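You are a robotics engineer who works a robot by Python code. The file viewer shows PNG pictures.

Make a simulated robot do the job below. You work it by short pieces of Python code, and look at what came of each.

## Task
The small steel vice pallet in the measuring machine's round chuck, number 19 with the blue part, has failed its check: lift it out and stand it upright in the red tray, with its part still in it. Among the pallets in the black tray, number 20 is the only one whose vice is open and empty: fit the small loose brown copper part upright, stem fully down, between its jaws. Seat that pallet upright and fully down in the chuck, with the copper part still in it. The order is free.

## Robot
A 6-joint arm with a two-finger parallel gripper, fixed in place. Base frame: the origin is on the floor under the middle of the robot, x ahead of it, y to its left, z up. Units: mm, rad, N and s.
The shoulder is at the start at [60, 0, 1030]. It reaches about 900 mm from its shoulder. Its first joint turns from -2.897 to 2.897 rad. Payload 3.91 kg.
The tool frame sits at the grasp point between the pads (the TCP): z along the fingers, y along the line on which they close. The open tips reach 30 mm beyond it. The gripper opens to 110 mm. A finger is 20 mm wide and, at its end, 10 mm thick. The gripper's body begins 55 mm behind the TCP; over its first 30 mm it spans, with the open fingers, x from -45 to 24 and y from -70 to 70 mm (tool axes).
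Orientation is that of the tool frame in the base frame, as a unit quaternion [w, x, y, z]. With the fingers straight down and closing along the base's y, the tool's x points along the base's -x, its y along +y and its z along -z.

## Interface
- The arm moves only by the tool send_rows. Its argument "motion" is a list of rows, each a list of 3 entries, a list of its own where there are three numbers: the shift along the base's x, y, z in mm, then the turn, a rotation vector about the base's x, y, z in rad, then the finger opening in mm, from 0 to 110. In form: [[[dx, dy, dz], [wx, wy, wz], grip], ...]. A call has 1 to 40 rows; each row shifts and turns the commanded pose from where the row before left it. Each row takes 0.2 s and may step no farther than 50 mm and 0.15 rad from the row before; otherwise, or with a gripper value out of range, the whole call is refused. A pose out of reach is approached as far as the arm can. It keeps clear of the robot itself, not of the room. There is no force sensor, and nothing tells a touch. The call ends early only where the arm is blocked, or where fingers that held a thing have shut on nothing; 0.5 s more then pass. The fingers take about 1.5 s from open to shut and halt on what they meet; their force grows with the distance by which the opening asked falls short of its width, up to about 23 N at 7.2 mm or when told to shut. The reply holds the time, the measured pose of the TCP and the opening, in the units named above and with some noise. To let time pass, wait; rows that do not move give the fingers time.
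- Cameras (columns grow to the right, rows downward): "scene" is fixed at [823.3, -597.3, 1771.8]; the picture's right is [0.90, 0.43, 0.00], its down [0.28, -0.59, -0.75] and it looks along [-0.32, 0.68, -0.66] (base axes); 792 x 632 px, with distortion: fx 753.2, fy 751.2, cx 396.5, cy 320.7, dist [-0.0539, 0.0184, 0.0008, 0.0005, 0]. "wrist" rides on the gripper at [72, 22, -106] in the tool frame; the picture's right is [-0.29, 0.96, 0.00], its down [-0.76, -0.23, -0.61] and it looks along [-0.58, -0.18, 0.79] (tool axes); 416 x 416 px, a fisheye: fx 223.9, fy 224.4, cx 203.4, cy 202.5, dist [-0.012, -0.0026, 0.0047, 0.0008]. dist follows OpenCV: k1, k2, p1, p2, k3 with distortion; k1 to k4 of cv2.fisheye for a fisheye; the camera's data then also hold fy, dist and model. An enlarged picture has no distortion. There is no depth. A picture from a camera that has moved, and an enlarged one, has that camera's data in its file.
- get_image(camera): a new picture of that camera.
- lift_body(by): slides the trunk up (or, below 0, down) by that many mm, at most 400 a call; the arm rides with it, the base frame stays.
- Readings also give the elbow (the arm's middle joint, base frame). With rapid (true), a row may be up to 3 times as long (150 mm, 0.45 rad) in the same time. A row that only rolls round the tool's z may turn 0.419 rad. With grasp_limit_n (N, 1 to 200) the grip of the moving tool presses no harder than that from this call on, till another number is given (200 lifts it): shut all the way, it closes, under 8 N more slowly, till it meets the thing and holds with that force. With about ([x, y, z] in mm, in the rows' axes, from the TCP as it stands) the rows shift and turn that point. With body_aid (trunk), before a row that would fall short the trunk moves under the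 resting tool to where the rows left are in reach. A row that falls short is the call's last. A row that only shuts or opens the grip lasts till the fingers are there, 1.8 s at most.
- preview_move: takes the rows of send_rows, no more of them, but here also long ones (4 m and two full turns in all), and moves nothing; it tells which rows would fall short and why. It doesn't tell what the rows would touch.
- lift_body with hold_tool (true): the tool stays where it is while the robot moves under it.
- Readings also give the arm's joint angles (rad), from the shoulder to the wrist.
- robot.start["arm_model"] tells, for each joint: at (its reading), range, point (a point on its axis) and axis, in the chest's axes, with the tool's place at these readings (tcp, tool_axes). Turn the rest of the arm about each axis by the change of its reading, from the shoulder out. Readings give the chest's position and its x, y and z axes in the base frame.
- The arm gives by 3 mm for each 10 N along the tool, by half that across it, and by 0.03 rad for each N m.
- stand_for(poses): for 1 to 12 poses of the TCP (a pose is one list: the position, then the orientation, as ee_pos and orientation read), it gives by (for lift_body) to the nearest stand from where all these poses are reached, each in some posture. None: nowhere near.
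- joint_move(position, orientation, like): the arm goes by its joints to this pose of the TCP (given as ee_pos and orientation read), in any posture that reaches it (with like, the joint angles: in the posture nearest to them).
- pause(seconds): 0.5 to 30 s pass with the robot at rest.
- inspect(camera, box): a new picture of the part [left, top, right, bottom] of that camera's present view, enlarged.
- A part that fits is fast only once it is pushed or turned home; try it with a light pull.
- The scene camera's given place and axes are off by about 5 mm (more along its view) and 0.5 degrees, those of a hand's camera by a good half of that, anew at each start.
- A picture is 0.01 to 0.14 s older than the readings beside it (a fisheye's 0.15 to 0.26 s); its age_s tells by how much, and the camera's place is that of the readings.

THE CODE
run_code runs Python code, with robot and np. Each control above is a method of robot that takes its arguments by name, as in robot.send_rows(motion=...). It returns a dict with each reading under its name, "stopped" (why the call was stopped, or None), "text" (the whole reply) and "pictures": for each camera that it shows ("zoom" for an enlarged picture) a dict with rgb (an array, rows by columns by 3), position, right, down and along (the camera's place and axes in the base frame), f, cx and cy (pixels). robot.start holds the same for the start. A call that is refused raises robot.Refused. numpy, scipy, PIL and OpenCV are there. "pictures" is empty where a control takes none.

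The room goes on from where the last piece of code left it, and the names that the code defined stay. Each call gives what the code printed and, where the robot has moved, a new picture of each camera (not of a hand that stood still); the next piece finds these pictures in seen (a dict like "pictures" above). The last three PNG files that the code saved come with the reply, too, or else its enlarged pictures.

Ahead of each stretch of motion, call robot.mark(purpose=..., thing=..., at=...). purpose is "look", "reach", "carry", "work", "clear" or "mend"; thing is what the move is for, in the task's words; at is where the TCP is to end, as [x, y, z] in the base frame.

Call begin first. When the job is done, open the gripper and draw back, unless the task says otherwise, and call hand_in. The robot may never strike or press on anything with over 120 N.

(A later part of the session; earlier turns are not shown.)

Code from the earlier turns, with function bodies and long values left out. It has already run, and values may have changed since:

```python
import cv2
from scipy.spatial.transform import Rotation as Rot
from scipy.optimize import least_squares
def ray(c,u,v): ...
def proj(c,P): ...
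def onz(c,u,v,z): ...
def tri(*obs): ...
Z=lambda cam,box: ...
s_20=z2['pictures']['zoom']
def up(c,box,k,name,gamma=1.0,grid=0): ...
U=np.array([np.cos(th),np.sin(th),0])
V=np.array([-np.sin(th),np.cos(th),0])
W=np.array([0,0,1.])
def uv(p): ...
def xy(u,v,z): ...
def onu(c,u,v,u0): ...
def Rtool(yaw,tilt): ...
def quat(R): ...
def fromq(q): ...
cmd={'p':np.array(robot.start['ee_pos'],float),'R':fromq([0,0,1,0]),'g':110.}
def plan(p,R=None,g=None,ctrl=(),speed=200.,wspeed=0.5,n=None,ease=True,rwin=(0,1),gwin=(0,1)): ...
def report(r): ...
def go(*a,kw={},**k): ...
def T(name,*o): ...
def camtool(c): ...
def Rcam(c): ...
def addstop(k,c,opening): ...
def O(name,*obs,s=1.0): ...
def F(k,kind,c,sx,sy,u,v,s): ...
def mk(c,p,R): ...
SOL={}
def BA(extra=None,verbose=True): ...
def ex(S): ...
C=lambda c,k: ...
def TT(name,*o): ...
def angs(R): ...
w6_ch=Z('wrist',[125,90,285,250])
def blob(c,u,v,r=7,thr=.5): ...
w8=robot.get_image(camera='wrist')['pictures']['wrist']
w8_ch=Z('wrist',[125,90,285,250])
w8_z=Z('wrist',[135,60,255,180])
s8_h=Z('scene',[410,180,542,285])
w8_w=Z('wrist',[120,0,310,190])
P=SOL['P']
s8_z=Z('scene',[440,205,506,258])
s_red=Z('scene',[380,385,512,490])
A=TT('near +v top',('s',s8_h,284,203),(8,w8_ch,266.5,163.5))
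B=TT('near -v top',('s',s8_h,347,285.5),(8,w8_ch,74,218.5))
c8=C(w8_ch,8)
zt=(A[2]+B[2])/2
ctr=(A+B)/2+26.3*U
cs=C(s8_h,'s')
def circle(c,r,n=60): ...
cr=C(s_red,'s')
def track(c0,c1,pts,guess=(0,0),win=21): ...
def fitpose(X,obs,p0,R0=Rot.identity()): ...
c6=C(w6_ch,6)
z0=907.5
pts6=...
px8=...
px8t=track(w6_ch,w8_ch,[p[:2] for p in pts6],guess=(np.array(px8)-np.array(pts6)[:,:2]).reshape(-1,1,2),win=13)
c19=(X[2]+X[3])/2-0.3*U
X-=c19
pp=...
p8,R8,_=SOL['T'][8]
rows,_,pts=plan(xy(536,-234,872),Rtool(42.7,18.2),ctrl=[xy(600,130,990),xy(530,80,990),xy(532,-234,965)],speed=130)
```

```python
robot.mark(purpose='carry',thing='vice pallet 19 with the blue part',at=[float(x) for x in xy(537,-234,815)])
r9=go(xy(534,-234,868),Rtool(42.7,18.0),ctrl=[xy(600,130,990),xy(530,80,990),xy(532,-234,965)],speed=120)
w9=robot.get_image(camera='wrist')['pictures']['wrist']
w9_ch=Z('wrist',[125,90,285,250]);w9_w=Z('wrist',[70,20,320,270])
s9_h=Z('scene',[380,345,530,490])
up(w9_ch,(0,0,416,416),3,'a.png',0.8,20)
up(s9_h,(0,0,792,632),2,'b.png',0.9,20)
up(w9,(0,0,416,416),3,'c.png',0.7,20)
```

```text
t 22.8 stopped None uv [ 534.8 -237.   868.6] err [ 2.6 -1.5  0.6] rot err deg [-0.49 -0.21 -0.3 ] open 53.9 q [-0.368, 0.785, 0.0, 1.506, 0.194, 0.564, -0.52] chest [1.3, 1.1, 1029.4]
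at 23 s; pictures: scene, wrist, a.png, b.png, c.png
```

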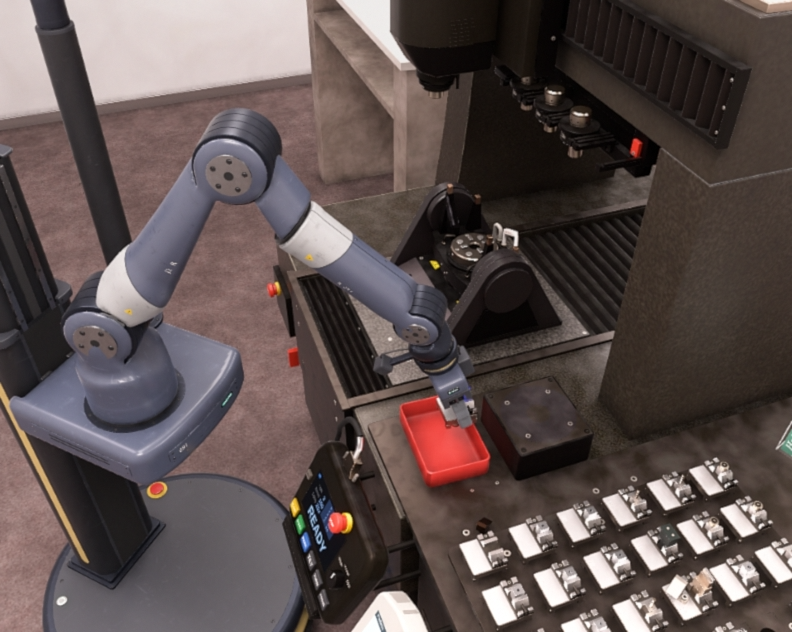

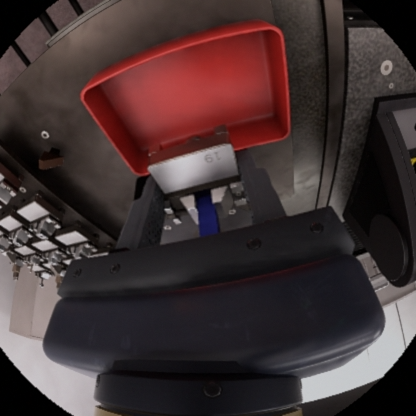

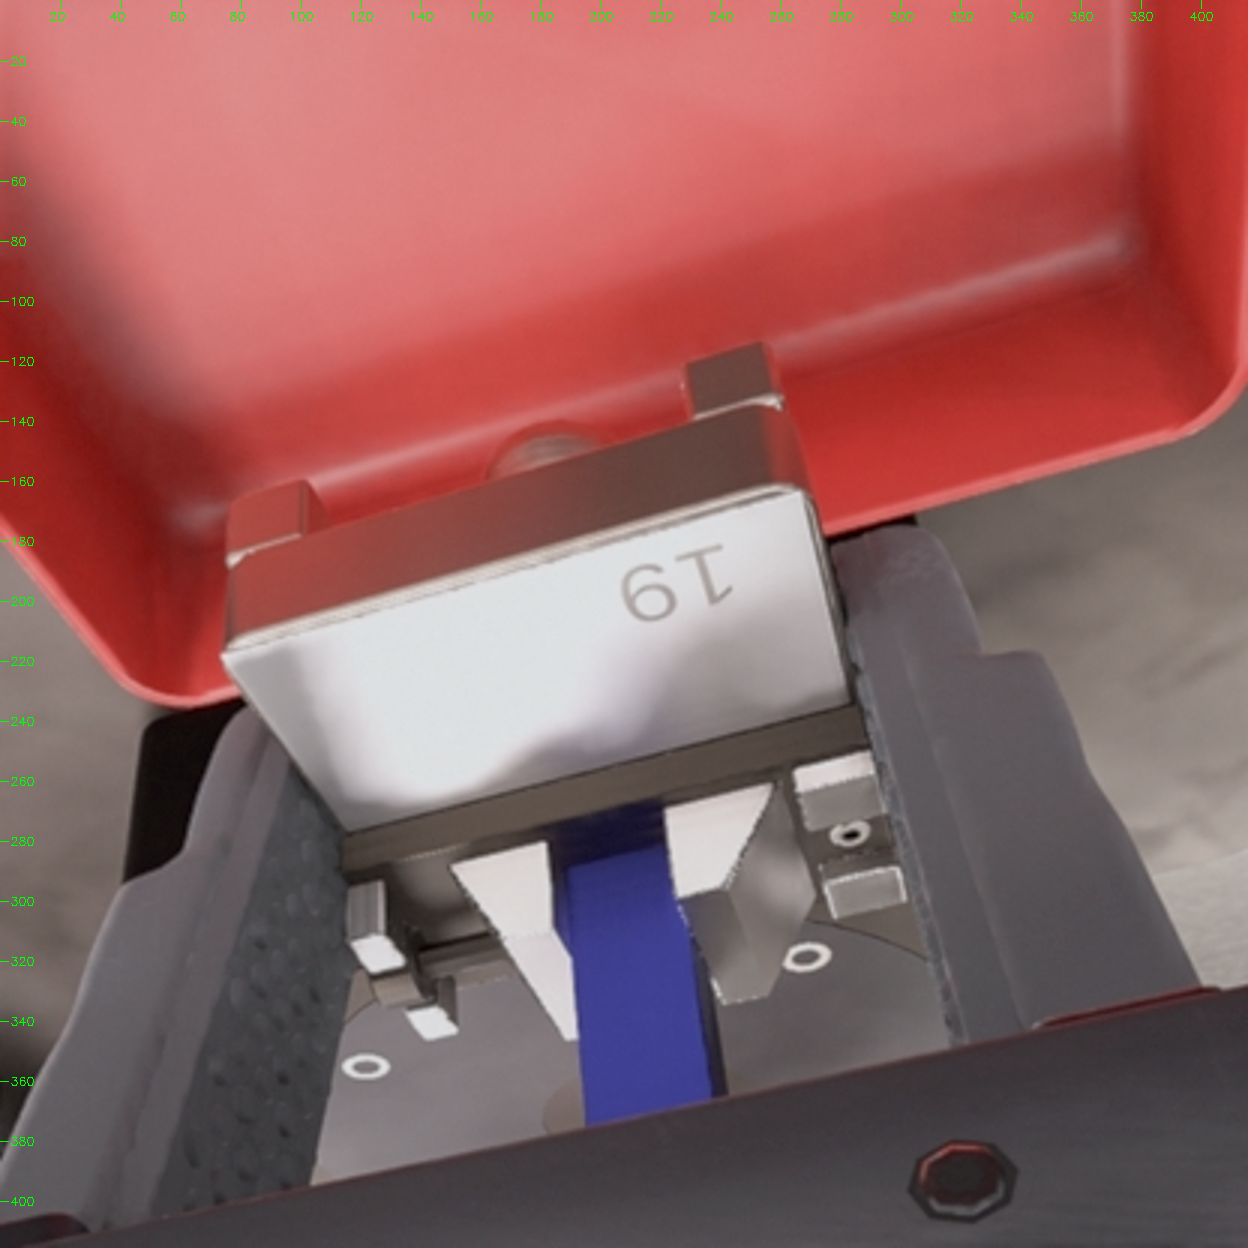

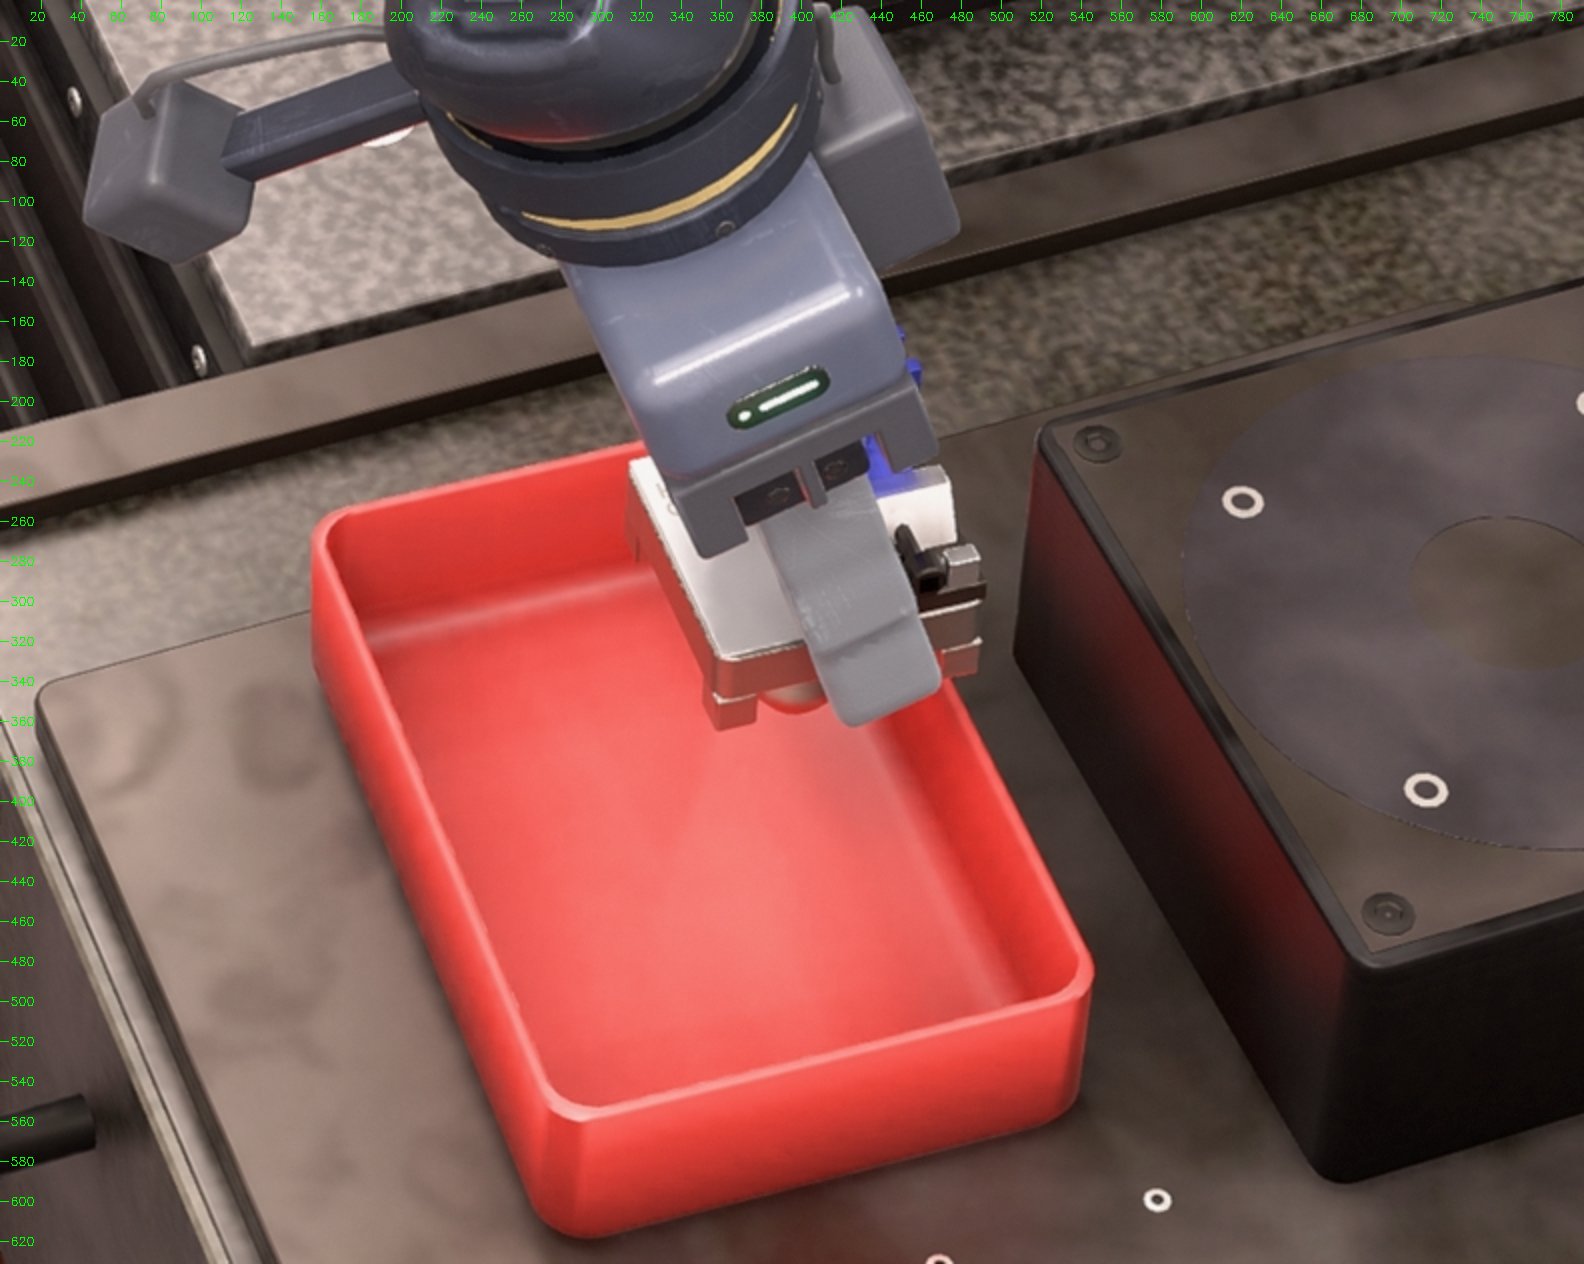

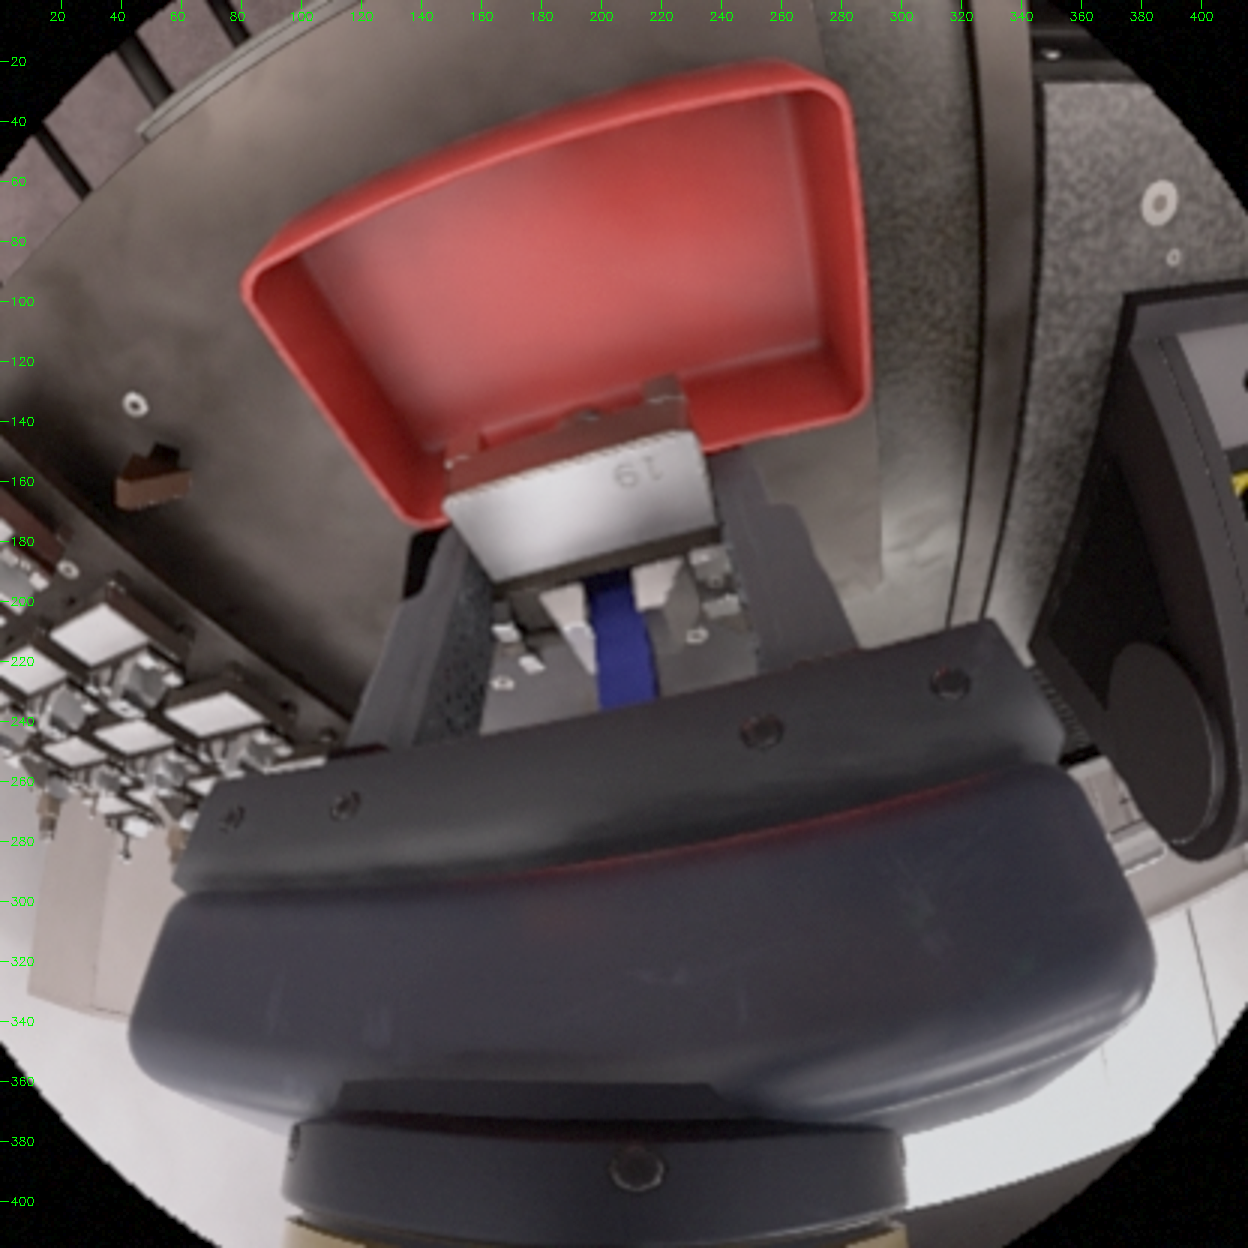

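```python
w9_cu=Z('wrist',[15,120,85,200]);w9_d=Z('wrist',[350,40,410,100]);w9_p=Z('wrist',[0,150,110,260])
up(w9_cu,(0,0,416,416),3,'a.png',0.6,20)
up(w9_d,(0,0,416,416),2,'b.png',0.9,20)
up(w9_p,(0,0,416,416),3,'c.png',0.7,20)
```

```text
at 23 s; pictures: a.png, b.png, c.png
```

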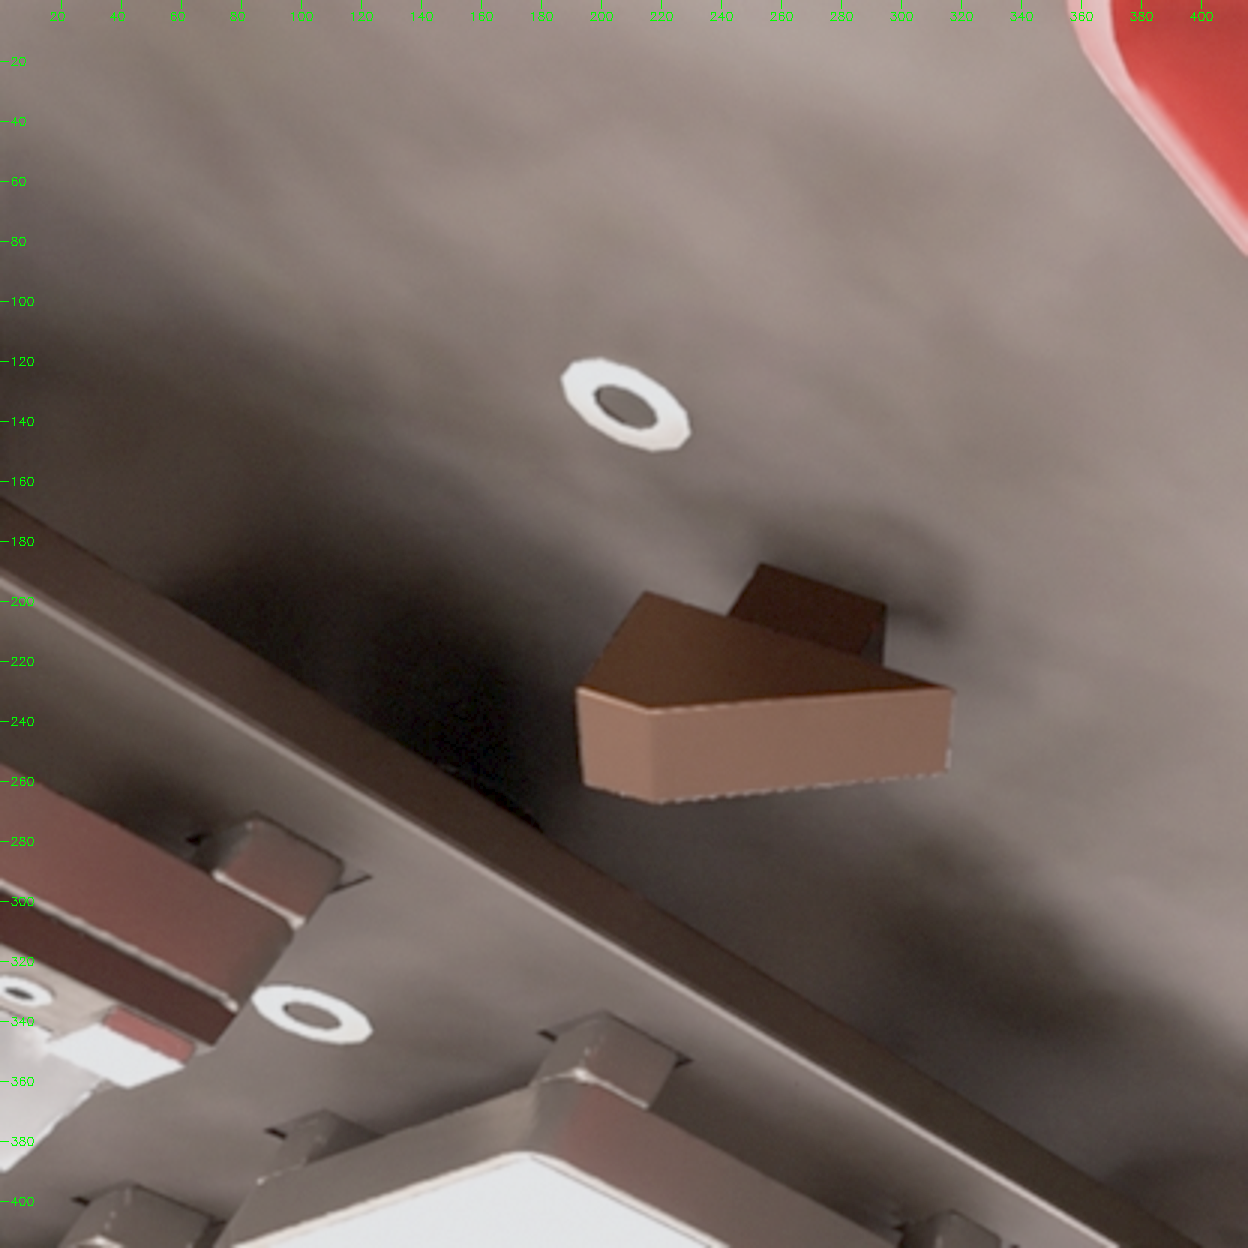

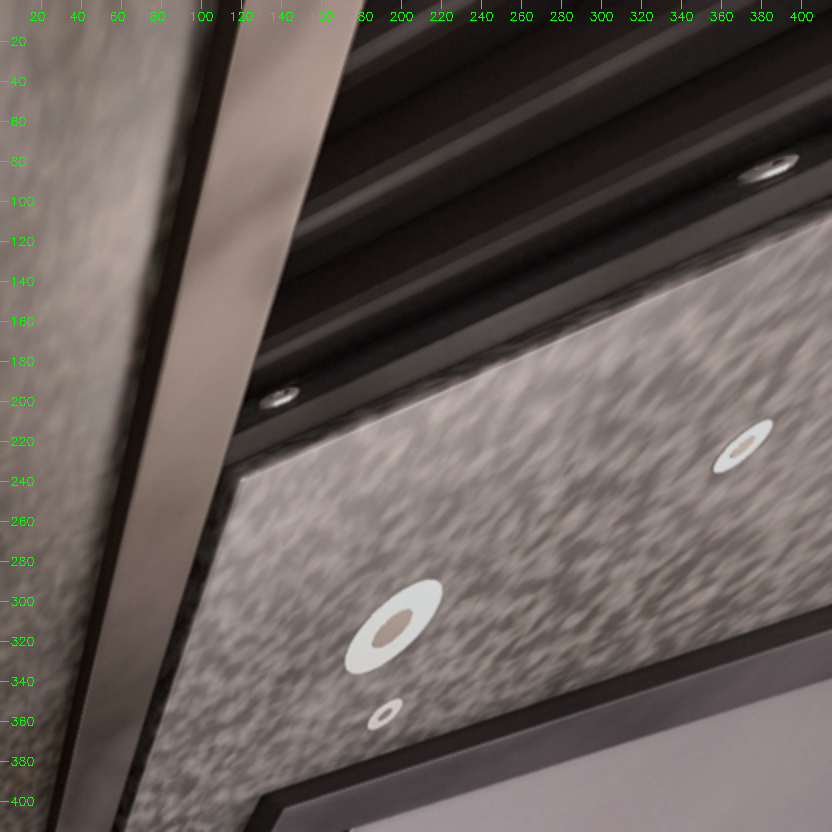

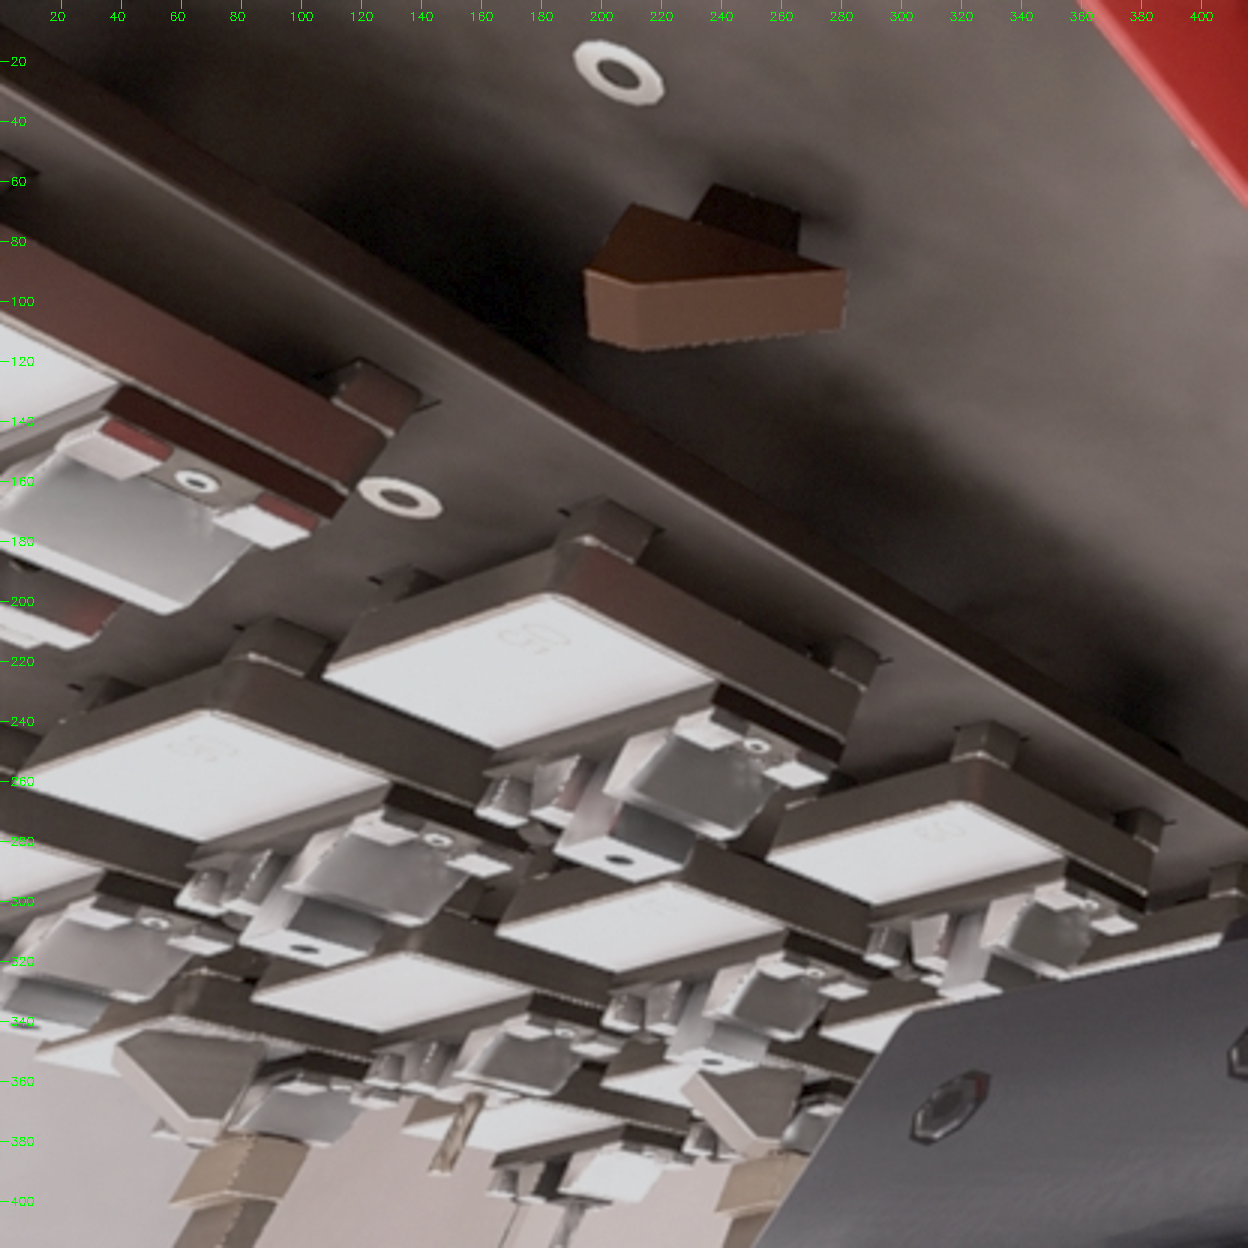

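```python
print(w9['along'],w9_cu['along'],w9_d['along'],w9_p['along'])
addstop(9,w9,53.9)
O('bigdot',(9,w9_d,196,313.5));O('smalldot',(9,w9_d,192.3,356.8))
O('tring',(9,w9_cu,208.3,135),('s',s_20,168.3,240.8),s=.7)
O('bring',(9,w9_cu,103.7,338),('s',s_20,400.3,359.7),s=.7)
O('vring20',(9,w9_p,65.5,160),('s',s_20,278,261),s=.7)
O('vring05',(9,w9_p,252,248.3),('s',s_20,*blob(s_20,554,172,12)),s=.7)
O('box1',(9,w9_ch,269,318.7),('s',s9_h,621.3,250.5),s=.7);O('box2',(9,w9_ch,121.7,355.3),('s',s9_h,712.8,394.7),s=.7)
def ex2(S):
    P=S['P'];return ex(S)+[(P['vring20'][2]-P['vring05'][2])/.3,(P['box1'][2]-P['box2'][2])/.3]
BA(ex2);P=SOL['P']
for n in('tring','bring','vring20','vring05','box1','box2','bigdot','smalldot','tablecorner'):print(n,uv(P[n]))
p9,R9,_=SOL['T'][9];print(angs(R9))
c9=C(w9_ch,9)
pp,RR,e=fitpose(X,[(c9,range(len(X)),px8)],p9+xy(5,0,-16));rv=np.degrees(RR.as_rotvec());print(uv(pp),'rot about u,v,z',rv@U,rv@V,rv[2],np.abs(e).mean())
TT('near +v top',('s',s9_h,315,231),(9,w9_ch,266.5,163.5));TT('near -v top',('s',s9_h,358,329),(9,w9_ch,74,218.5));TT('block',('s',s9_h,489,280),(9,w9_ch,141.5,346))
cr=C(s_red,'s')
for z in (786,788,790):
    print(z,'outer rim wrist',[uv(onz(c9,u,v,z)) for u,v in [(393,146),(280,177),(75,234.5)]],'scene',[uv(onz(cr,u,v,z)) for u,v in [(474,62),(655,418)]],'inner',[uv(onz(cr,u,v,z)) for u,v in [(467,65),(646,418)]])
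TT('cu top near L',('s',s_20,227.5,192.5),(9,w9_cu,191.5,229))
TT('cu top near R',('s',s_20,275.5,218),(9,w9_cu,194.5,262))
TT('cu top far L',('s',s_20,238,176),(9,w9_cu,217,236.5))
TT('cu top far R',('s',s_20,285.5,200.5),(9,w9_cu,219,267.5))
TT('cu tip L',('s',s_20,270,153.5),(9,w9_cu,318,229.5))
TT('cu tip R',('s',s_20,316,177.5),(9,w9_cu,316.5,257))
TT('cu head bottom near L',('s',s_20,224,225),(9,w9_cu,215,196.5))
TT('cu stem bottom near L',('s',s_20,240,239),(9,w9_cu,253.5,187.5))
```

```text
[ 0.71   0.401 -0.578] [ 0.71   0.401 -0.578] [ 0.71   0.401 -0.578] [ 0.71   0.401 -0.578]
cost 21.56746224371574 mount [ 4.106  3.065 -2.739 -2.023  3.574  0.434] scene [-4.606  5.661 -3.243  1.473 -1.434  2.535] finger [-0.123  0.544  0.277]
stop 0 [ 410.4  134.4 1158.2] [-0.381 -0.451  0.139 -0.923 -0.092  1.031 -0.057]
stop 1 [ 643.4  124.2 1036.2] [-0.143  0.308  0.012  0.886 -0.027 -0.219  0.13 ]
stop 2 [703.6 120.3 969.2] [-0.228  0.094 -0.254  0.062  1.038  0.462  0.079]
stop 3 [716.9 124.8 927.4] [-0.307  0.076  0.545 -0.197 -0.012  0.136  0.003]
stop 5 [718.5 124.5 970.3] [-0.18   0.174 -1.167  0.221  0.096 -0.654  0.   ]
stop 6 [727.  125.2 921.2] [-0.12  -0.143  0.551 -0.378 -0.007 -0.152  0.   ]
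stop 8 [722.6 126.  967.9] [ 1.858  0.057  0.77  -0.169 -0.319 -0.116  0.   ]
stop 9 [ 534.  -236.6  867.3] [ 0.236 -0.418 -0.493 -0.41   0.143 -0.044  0.   ]
tring [ 489.2 -406.   749.5]
bring [ 521.1 -478.5  782.7]
vring20 [ 494.7 -455.1  808.1]
vring05 [ 574.6 -455.1  808.2]
box1 [ 637.2 -231.8  816.4]
box2 [ 637.2 -310.4  816.5]
bigdot [537.7  -6.6 750.5]
smalldot [564.    6.7 750.4]
tablecorner [ 415.3 -142.9  749.9]
[42.2  17.79 -0.48]
[ 539.7 -237.4  850.6] rot about u,v,z -0.5922147488451793 0.12411809769937916 -2.6511569033554605 0.2830103843236583
near +v top [ 514.3 -210.2  850. ] [0.2, 0.2]
near -v top [ 511.  -262.   850.8] [0.7, 0.7]
block [ 561.4 -265.5  862.4] [0.3, 0.3]
786 outer rim wrist [array([ 581.4, -162.6,  786. ]), array([ 579.4, -209. ,  786. ]), array([ 575.9, -304.2,  786. ])] scene [array([ 579.4, -162.7,  786. ]), array([ 573.3, -303.3,  786. ])] inner [array([ 577. , -163.1,  786. ]), array([ 571. , -302.4,  786. ])]
788 outer rim wrist [array([ 579.6, -163.1,  788. ]), array([ 577.5, -208.9,  788. ]), array([ 574.1, -302.9,  788. ])] scene [array([ 578.6, -164.4,  788. ]), array([ 572.5, -304.7,  788. ])] inner [array([ 576.1, -164.8,  788. ]), array([ 570.2, -303.8,  788. ])]
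790 outer rim wrist [array([ 577.7, -163.7,  790. ]), array([ 575.7, -208.9,  790. ]), array([ 572.3, -301.7,  790. ])] scene [array([ 577.7, -166.1,  790. ]), array([ 571.7, -306.1,  790. ])] inner [array([ 575.3, -166.5,  790. ]), array([ 569.3, -305.2,  790. ])]
cu top near L [ 501.6 -413.4  776.9] [0.0, 0.0]
cu top near R [ 510.7 -425.3  777.2] [0.2, 0.2]
cu top far L [ 506.4 -409.7  776.9] [0.1, 0.1]
cu top far R [ 515.4 -421.1  777. ] [0.1, 0.1]
cu tip L [ 523.5 -396.5  761. ] [0.1, 0.1]
cu tip R [ 532.5 -407.7  760.8] [0.2, 0.2]
cu head bottom near L [ 501.8 -413.4  761.2] [0.0, 0.0]
cu stem bottom near L [ 508.3 -412.   749.2] [0.1, 0.1]
at 23 s; pictures: none, as the robot has not moved
```

```python
Rp=Rot.from_rotvec(np.radians(0.65)*U+np.radians(0.25)*W-np.radians(0.2)*V)*cmd['R']
r10=go(xy(536.6,-234.3,820),Rp,ctrl=[xy(536.6,-234.3,850)],speed=55)
w10=robot.get_image(camera='wrist')['pictures']['wrist']
w10_ch=Z('wrist',[125,90,285,250]);w10_cu=Z('wrist',[0,130,80,240])
s10_h=Z('scene',[385,370,517,475])
up(w10,(0,0,416,416),3,'a.png',0.8,20)
up(s10_h,(200,100,792,632),2,'b.png',0.9,20)
up(w10_cu,(0,0,416,416),3,'c.png',0.7,20)
```

```text
t 24.4 stopped None uv [ 535.7 -236.2  818.2] err [ 0.7 -2.  -1.8] rot err deg [-0.44  0.2  -0.13] open 53.9 q [-0.363, 0.892, 0.0, 1.499, 0.269, 0.478, -0.606] chest [1.4, 1.1, 1029.4]
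at 24 s; pictures: scene, wrist, a.png, b.png, c.png
```

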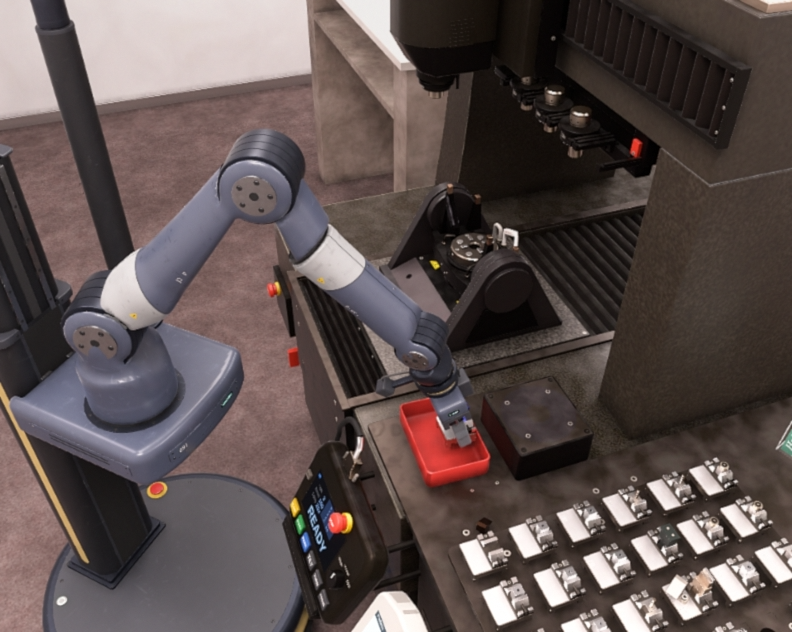

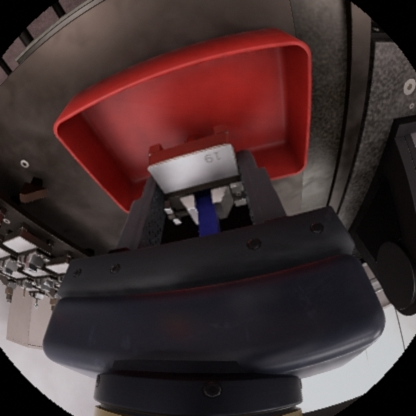

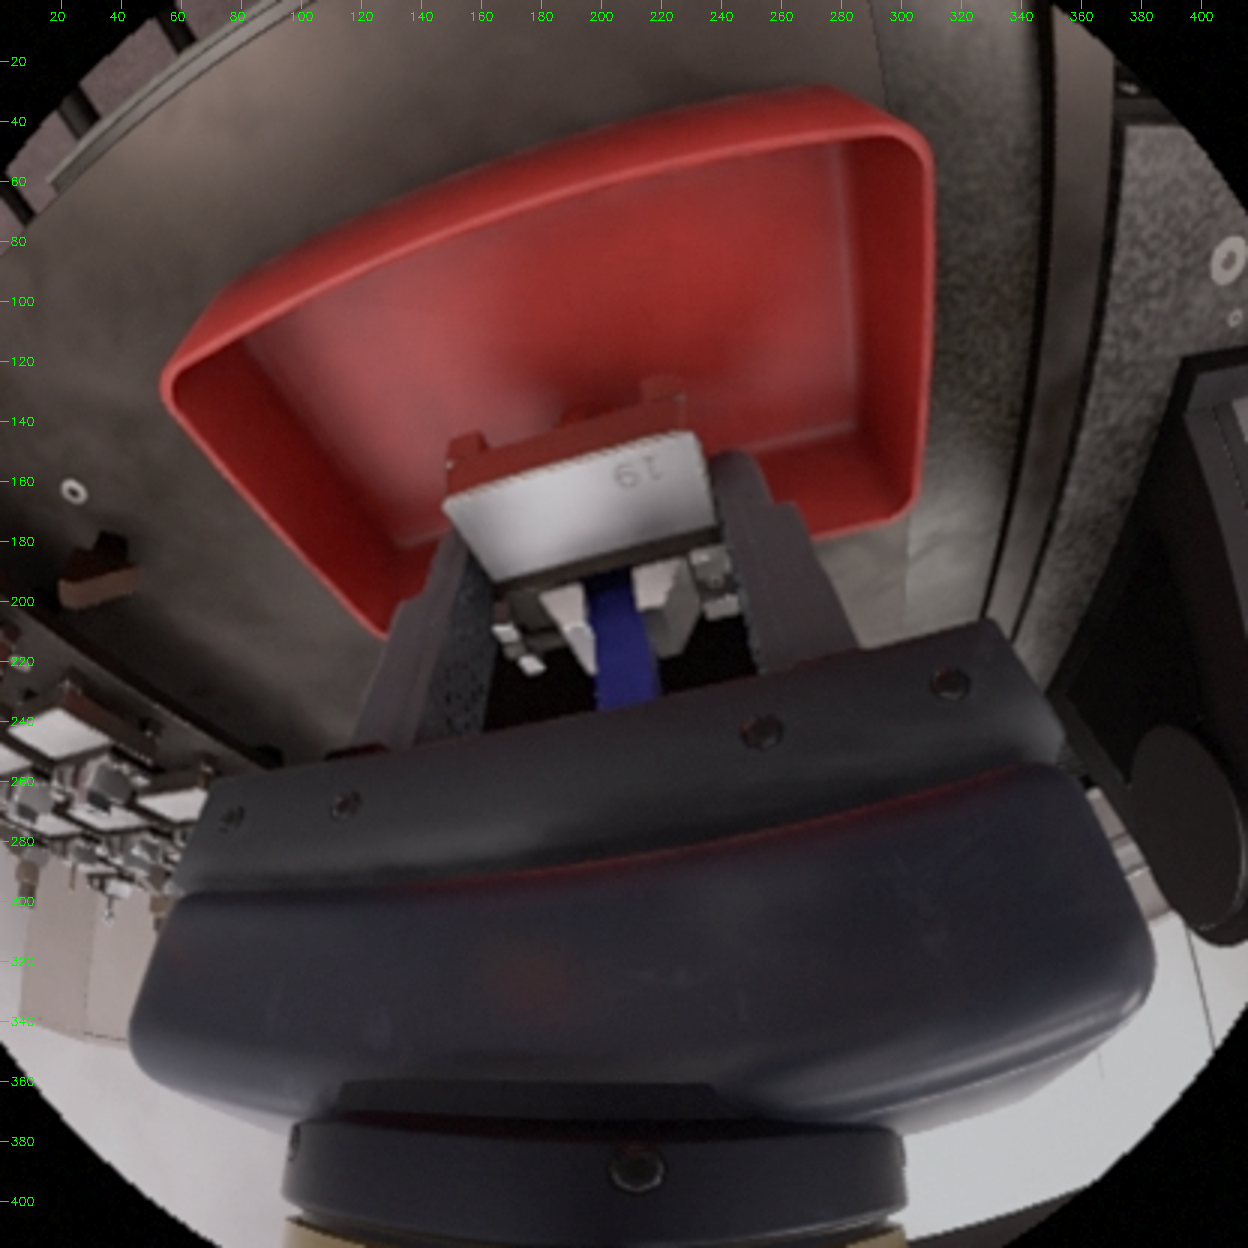

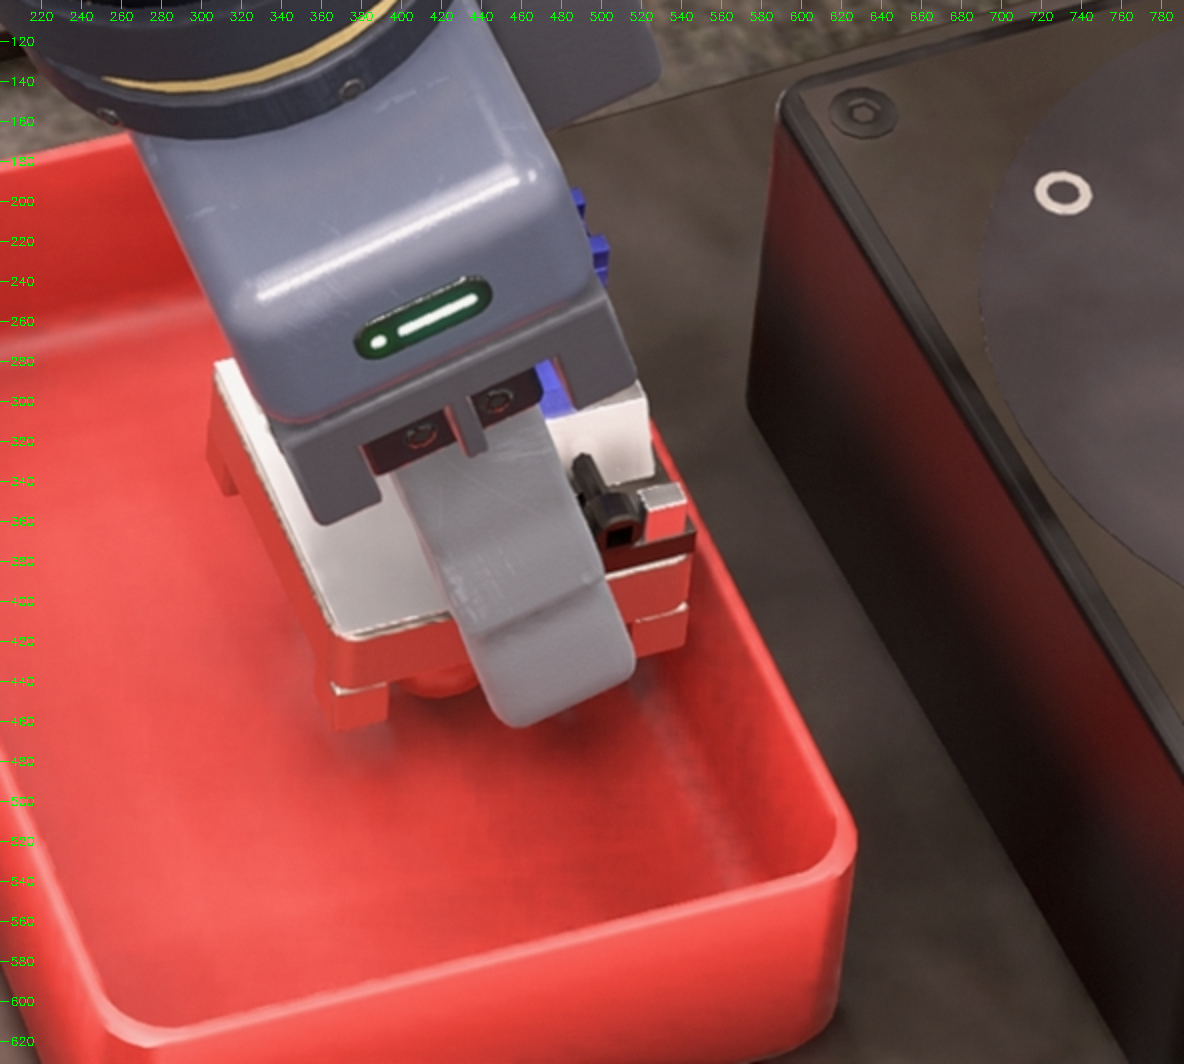

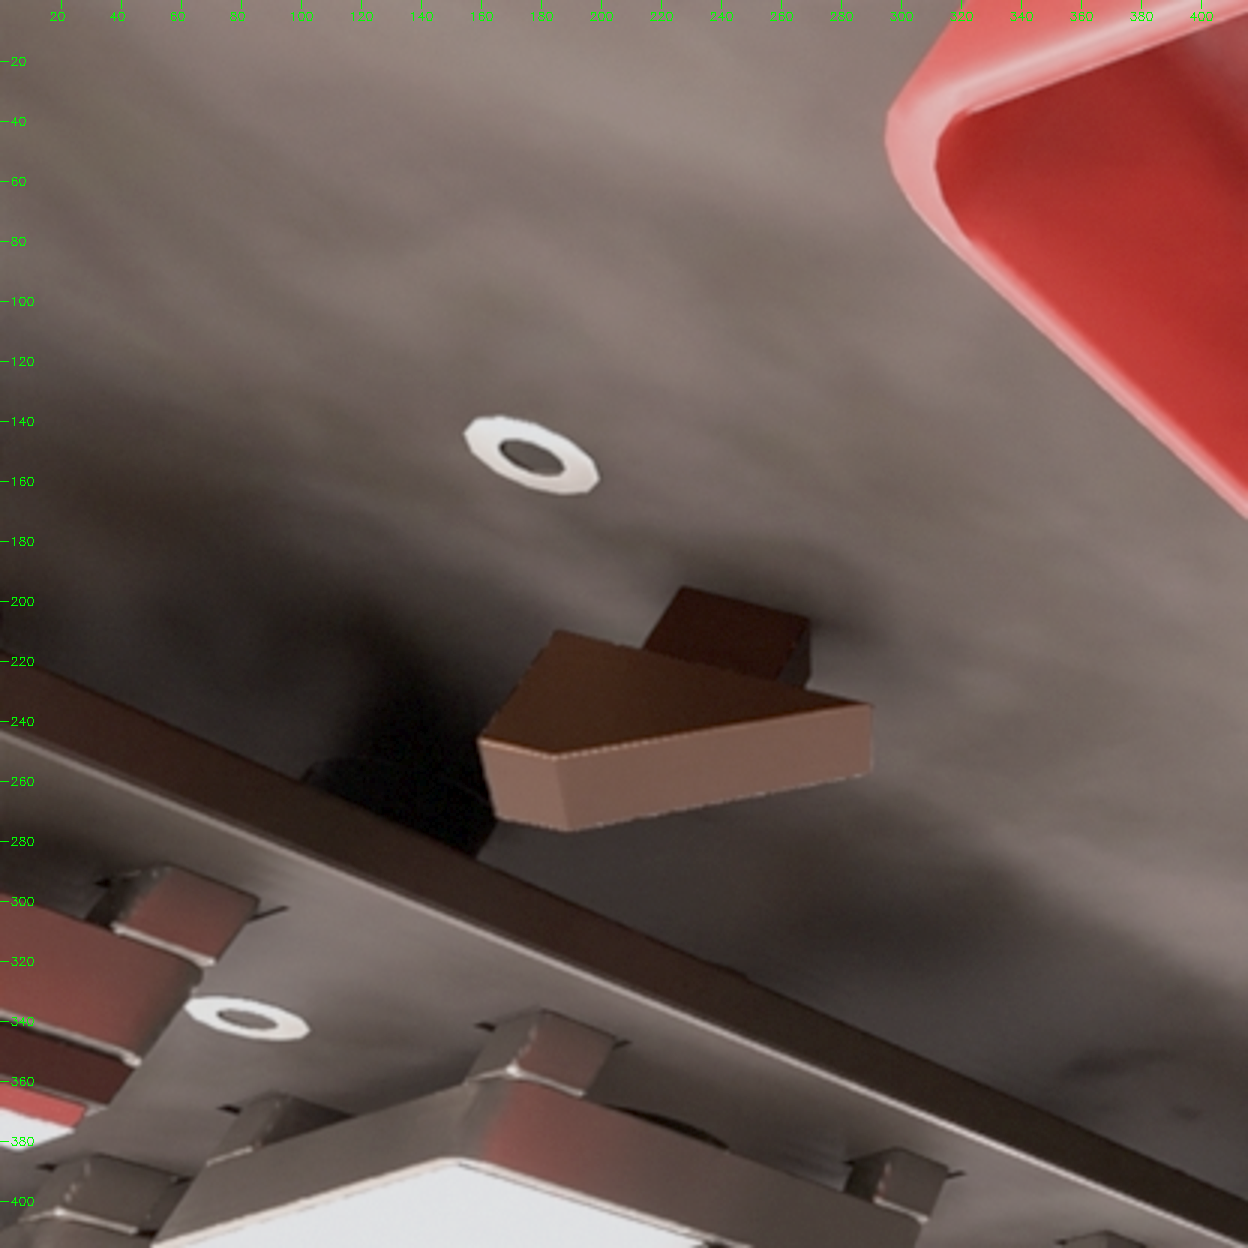

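```python
addstop(10,w10,53.9)
O('tring',(10,w10_cu,177.3,151.8),s=.7);O('bring',(10,w10_cu,82.5,339.3),s=.7)
O('bigdot',(10,w10,409.3,86.3),s=.5);O('smalldot',(10,w10,411.3,105.5),s=.5)
O('cuA',('s',s_20,227.5,192.5),(9,w9_cu,191.5,229),(10,w10_cu,159,245.5))
O('cuB',('s',s_20,275.5,218),(9,w9_cu,194.5,262),(10,w10_cu,165,272.5))
O('cuC',('s',s_20,270,153.5),(9,w9_cu,318,229.5),(10,w10_cu,291,234))
O('cuD',('s',s_20,316,177.5),(9,w9_cu,316.5,257),(10,w10_cu,290.5,257.5))
O('cuE',('s',s_20,224,225),(9,w9_cu,215,196.5),(10,w10_cu,185,209.5))
O('cuS1',('s',s_20,240,239),(9,w9_cu,253.5,187.5),(10,w10_cu,227,195))
O('cuS2',(9,w9_cu,295,201),(10,w10_cu,269.5,206))
BA(ex2,verbose=False);P=SOL['P'];print(uv(SOL['T'][10][0]),angs(SOL['T'][10][1]))
for n in P:
    if n[:2]=='cu':print(n,uv(P[n]))
pp,RR,e=fitpose(X,[(C(w10_ch,10),range(len(X)),px8)],SOL['T'][10][0]+xy(5,0,-16));rv=np.degrees(RR.as_rotvec());print(uv(pp),'rot about u,v,z',rv@U,rv@V,rv[2])
r11=go(cmd['p']+[0,0,-5.5],n=4)
w11=robot.get_image(camera='wrist')['pictures']['wrist']
w11_ch=Z('wrist',[125,90,285,250]);w11_cu=Z('wrist',[0,130,80,240])
s11_h=Z('scene',[385,370,517,475])
pts=[(388,270),(530,347),(370,420),(369,444),(409,317),(732,196)]
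print('scene shift',track(s10_h,s11_h,pts,guess=(-1,6),win=25)-pts,'per mm',proj(C(s10_h,'s'),pp-W)-proj(C(s10_h,'s'),pp))
pts=[(283,277),(266,164),(225,298),(216,197),(76,187)]
print('in hand',track(w10_ch,w11_ch,pts)-pts)
print('ring',blob(w10_cu,177,152,30),blob(w11_cu,172,162,32))
up(s11_h,(200,100,792,632),2,'b.png',0.9,20)
up(w11_ch,(0,0,416,416),2,'a.png',0.8,20)
```

```text
[ 536.  -234.9  820. ] [42.74 17.88  0.5 ]
cuA [ 502.2 -413.5  776. ]
cuB [ 511.4 -425.3  776.3]
cuC [ 524.3 -396.5  760.1]
cuD [ 533.2 -407.8  760.1]
cuE [ 502.4 -413.5  760.4]
cuS1 [ 509.  -412.1  748.4]
cuS2 [ 518.1 -404.6  748.6]
[ 541.8 -235.4  803.3] rot about u,v,z 0.4194025882659395 0.006881662210963466 -2.1028142214451933
t 25.4 stopped None uv [ 535.7 -235.7  816.9] err [ 0.4 -1.7  2.4] rot err deg [-0.37 -0.04 -0.  ] open 53.9 q [-0.365, 0.897, 0.0, 1.501, 0.274, 0.468, -0.611] chest [1.1, 1.1, 1029.5]
scene shift [[ 0.051  4.967]
 [ 1.002  4.57 ]
 [ 0.851  4.544]
 [ 1.597  4.712]
 [ 0.072  5.041]
 [-0.002  0.002]] per mm [[-0.192  2.354]]
in hand [[ 0.017  0.022]
 [ 0.063 -0.124]
 [-0.035  0.042]
 [ 0.015  0.005]
 [ 0.077 -0.023]]
ring (176.62267491289703, 151.1507767209406) (167.3229099316339, 157.4695163584009)
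at 25 s; pictures: scene, wrist, b.png, a.png
```

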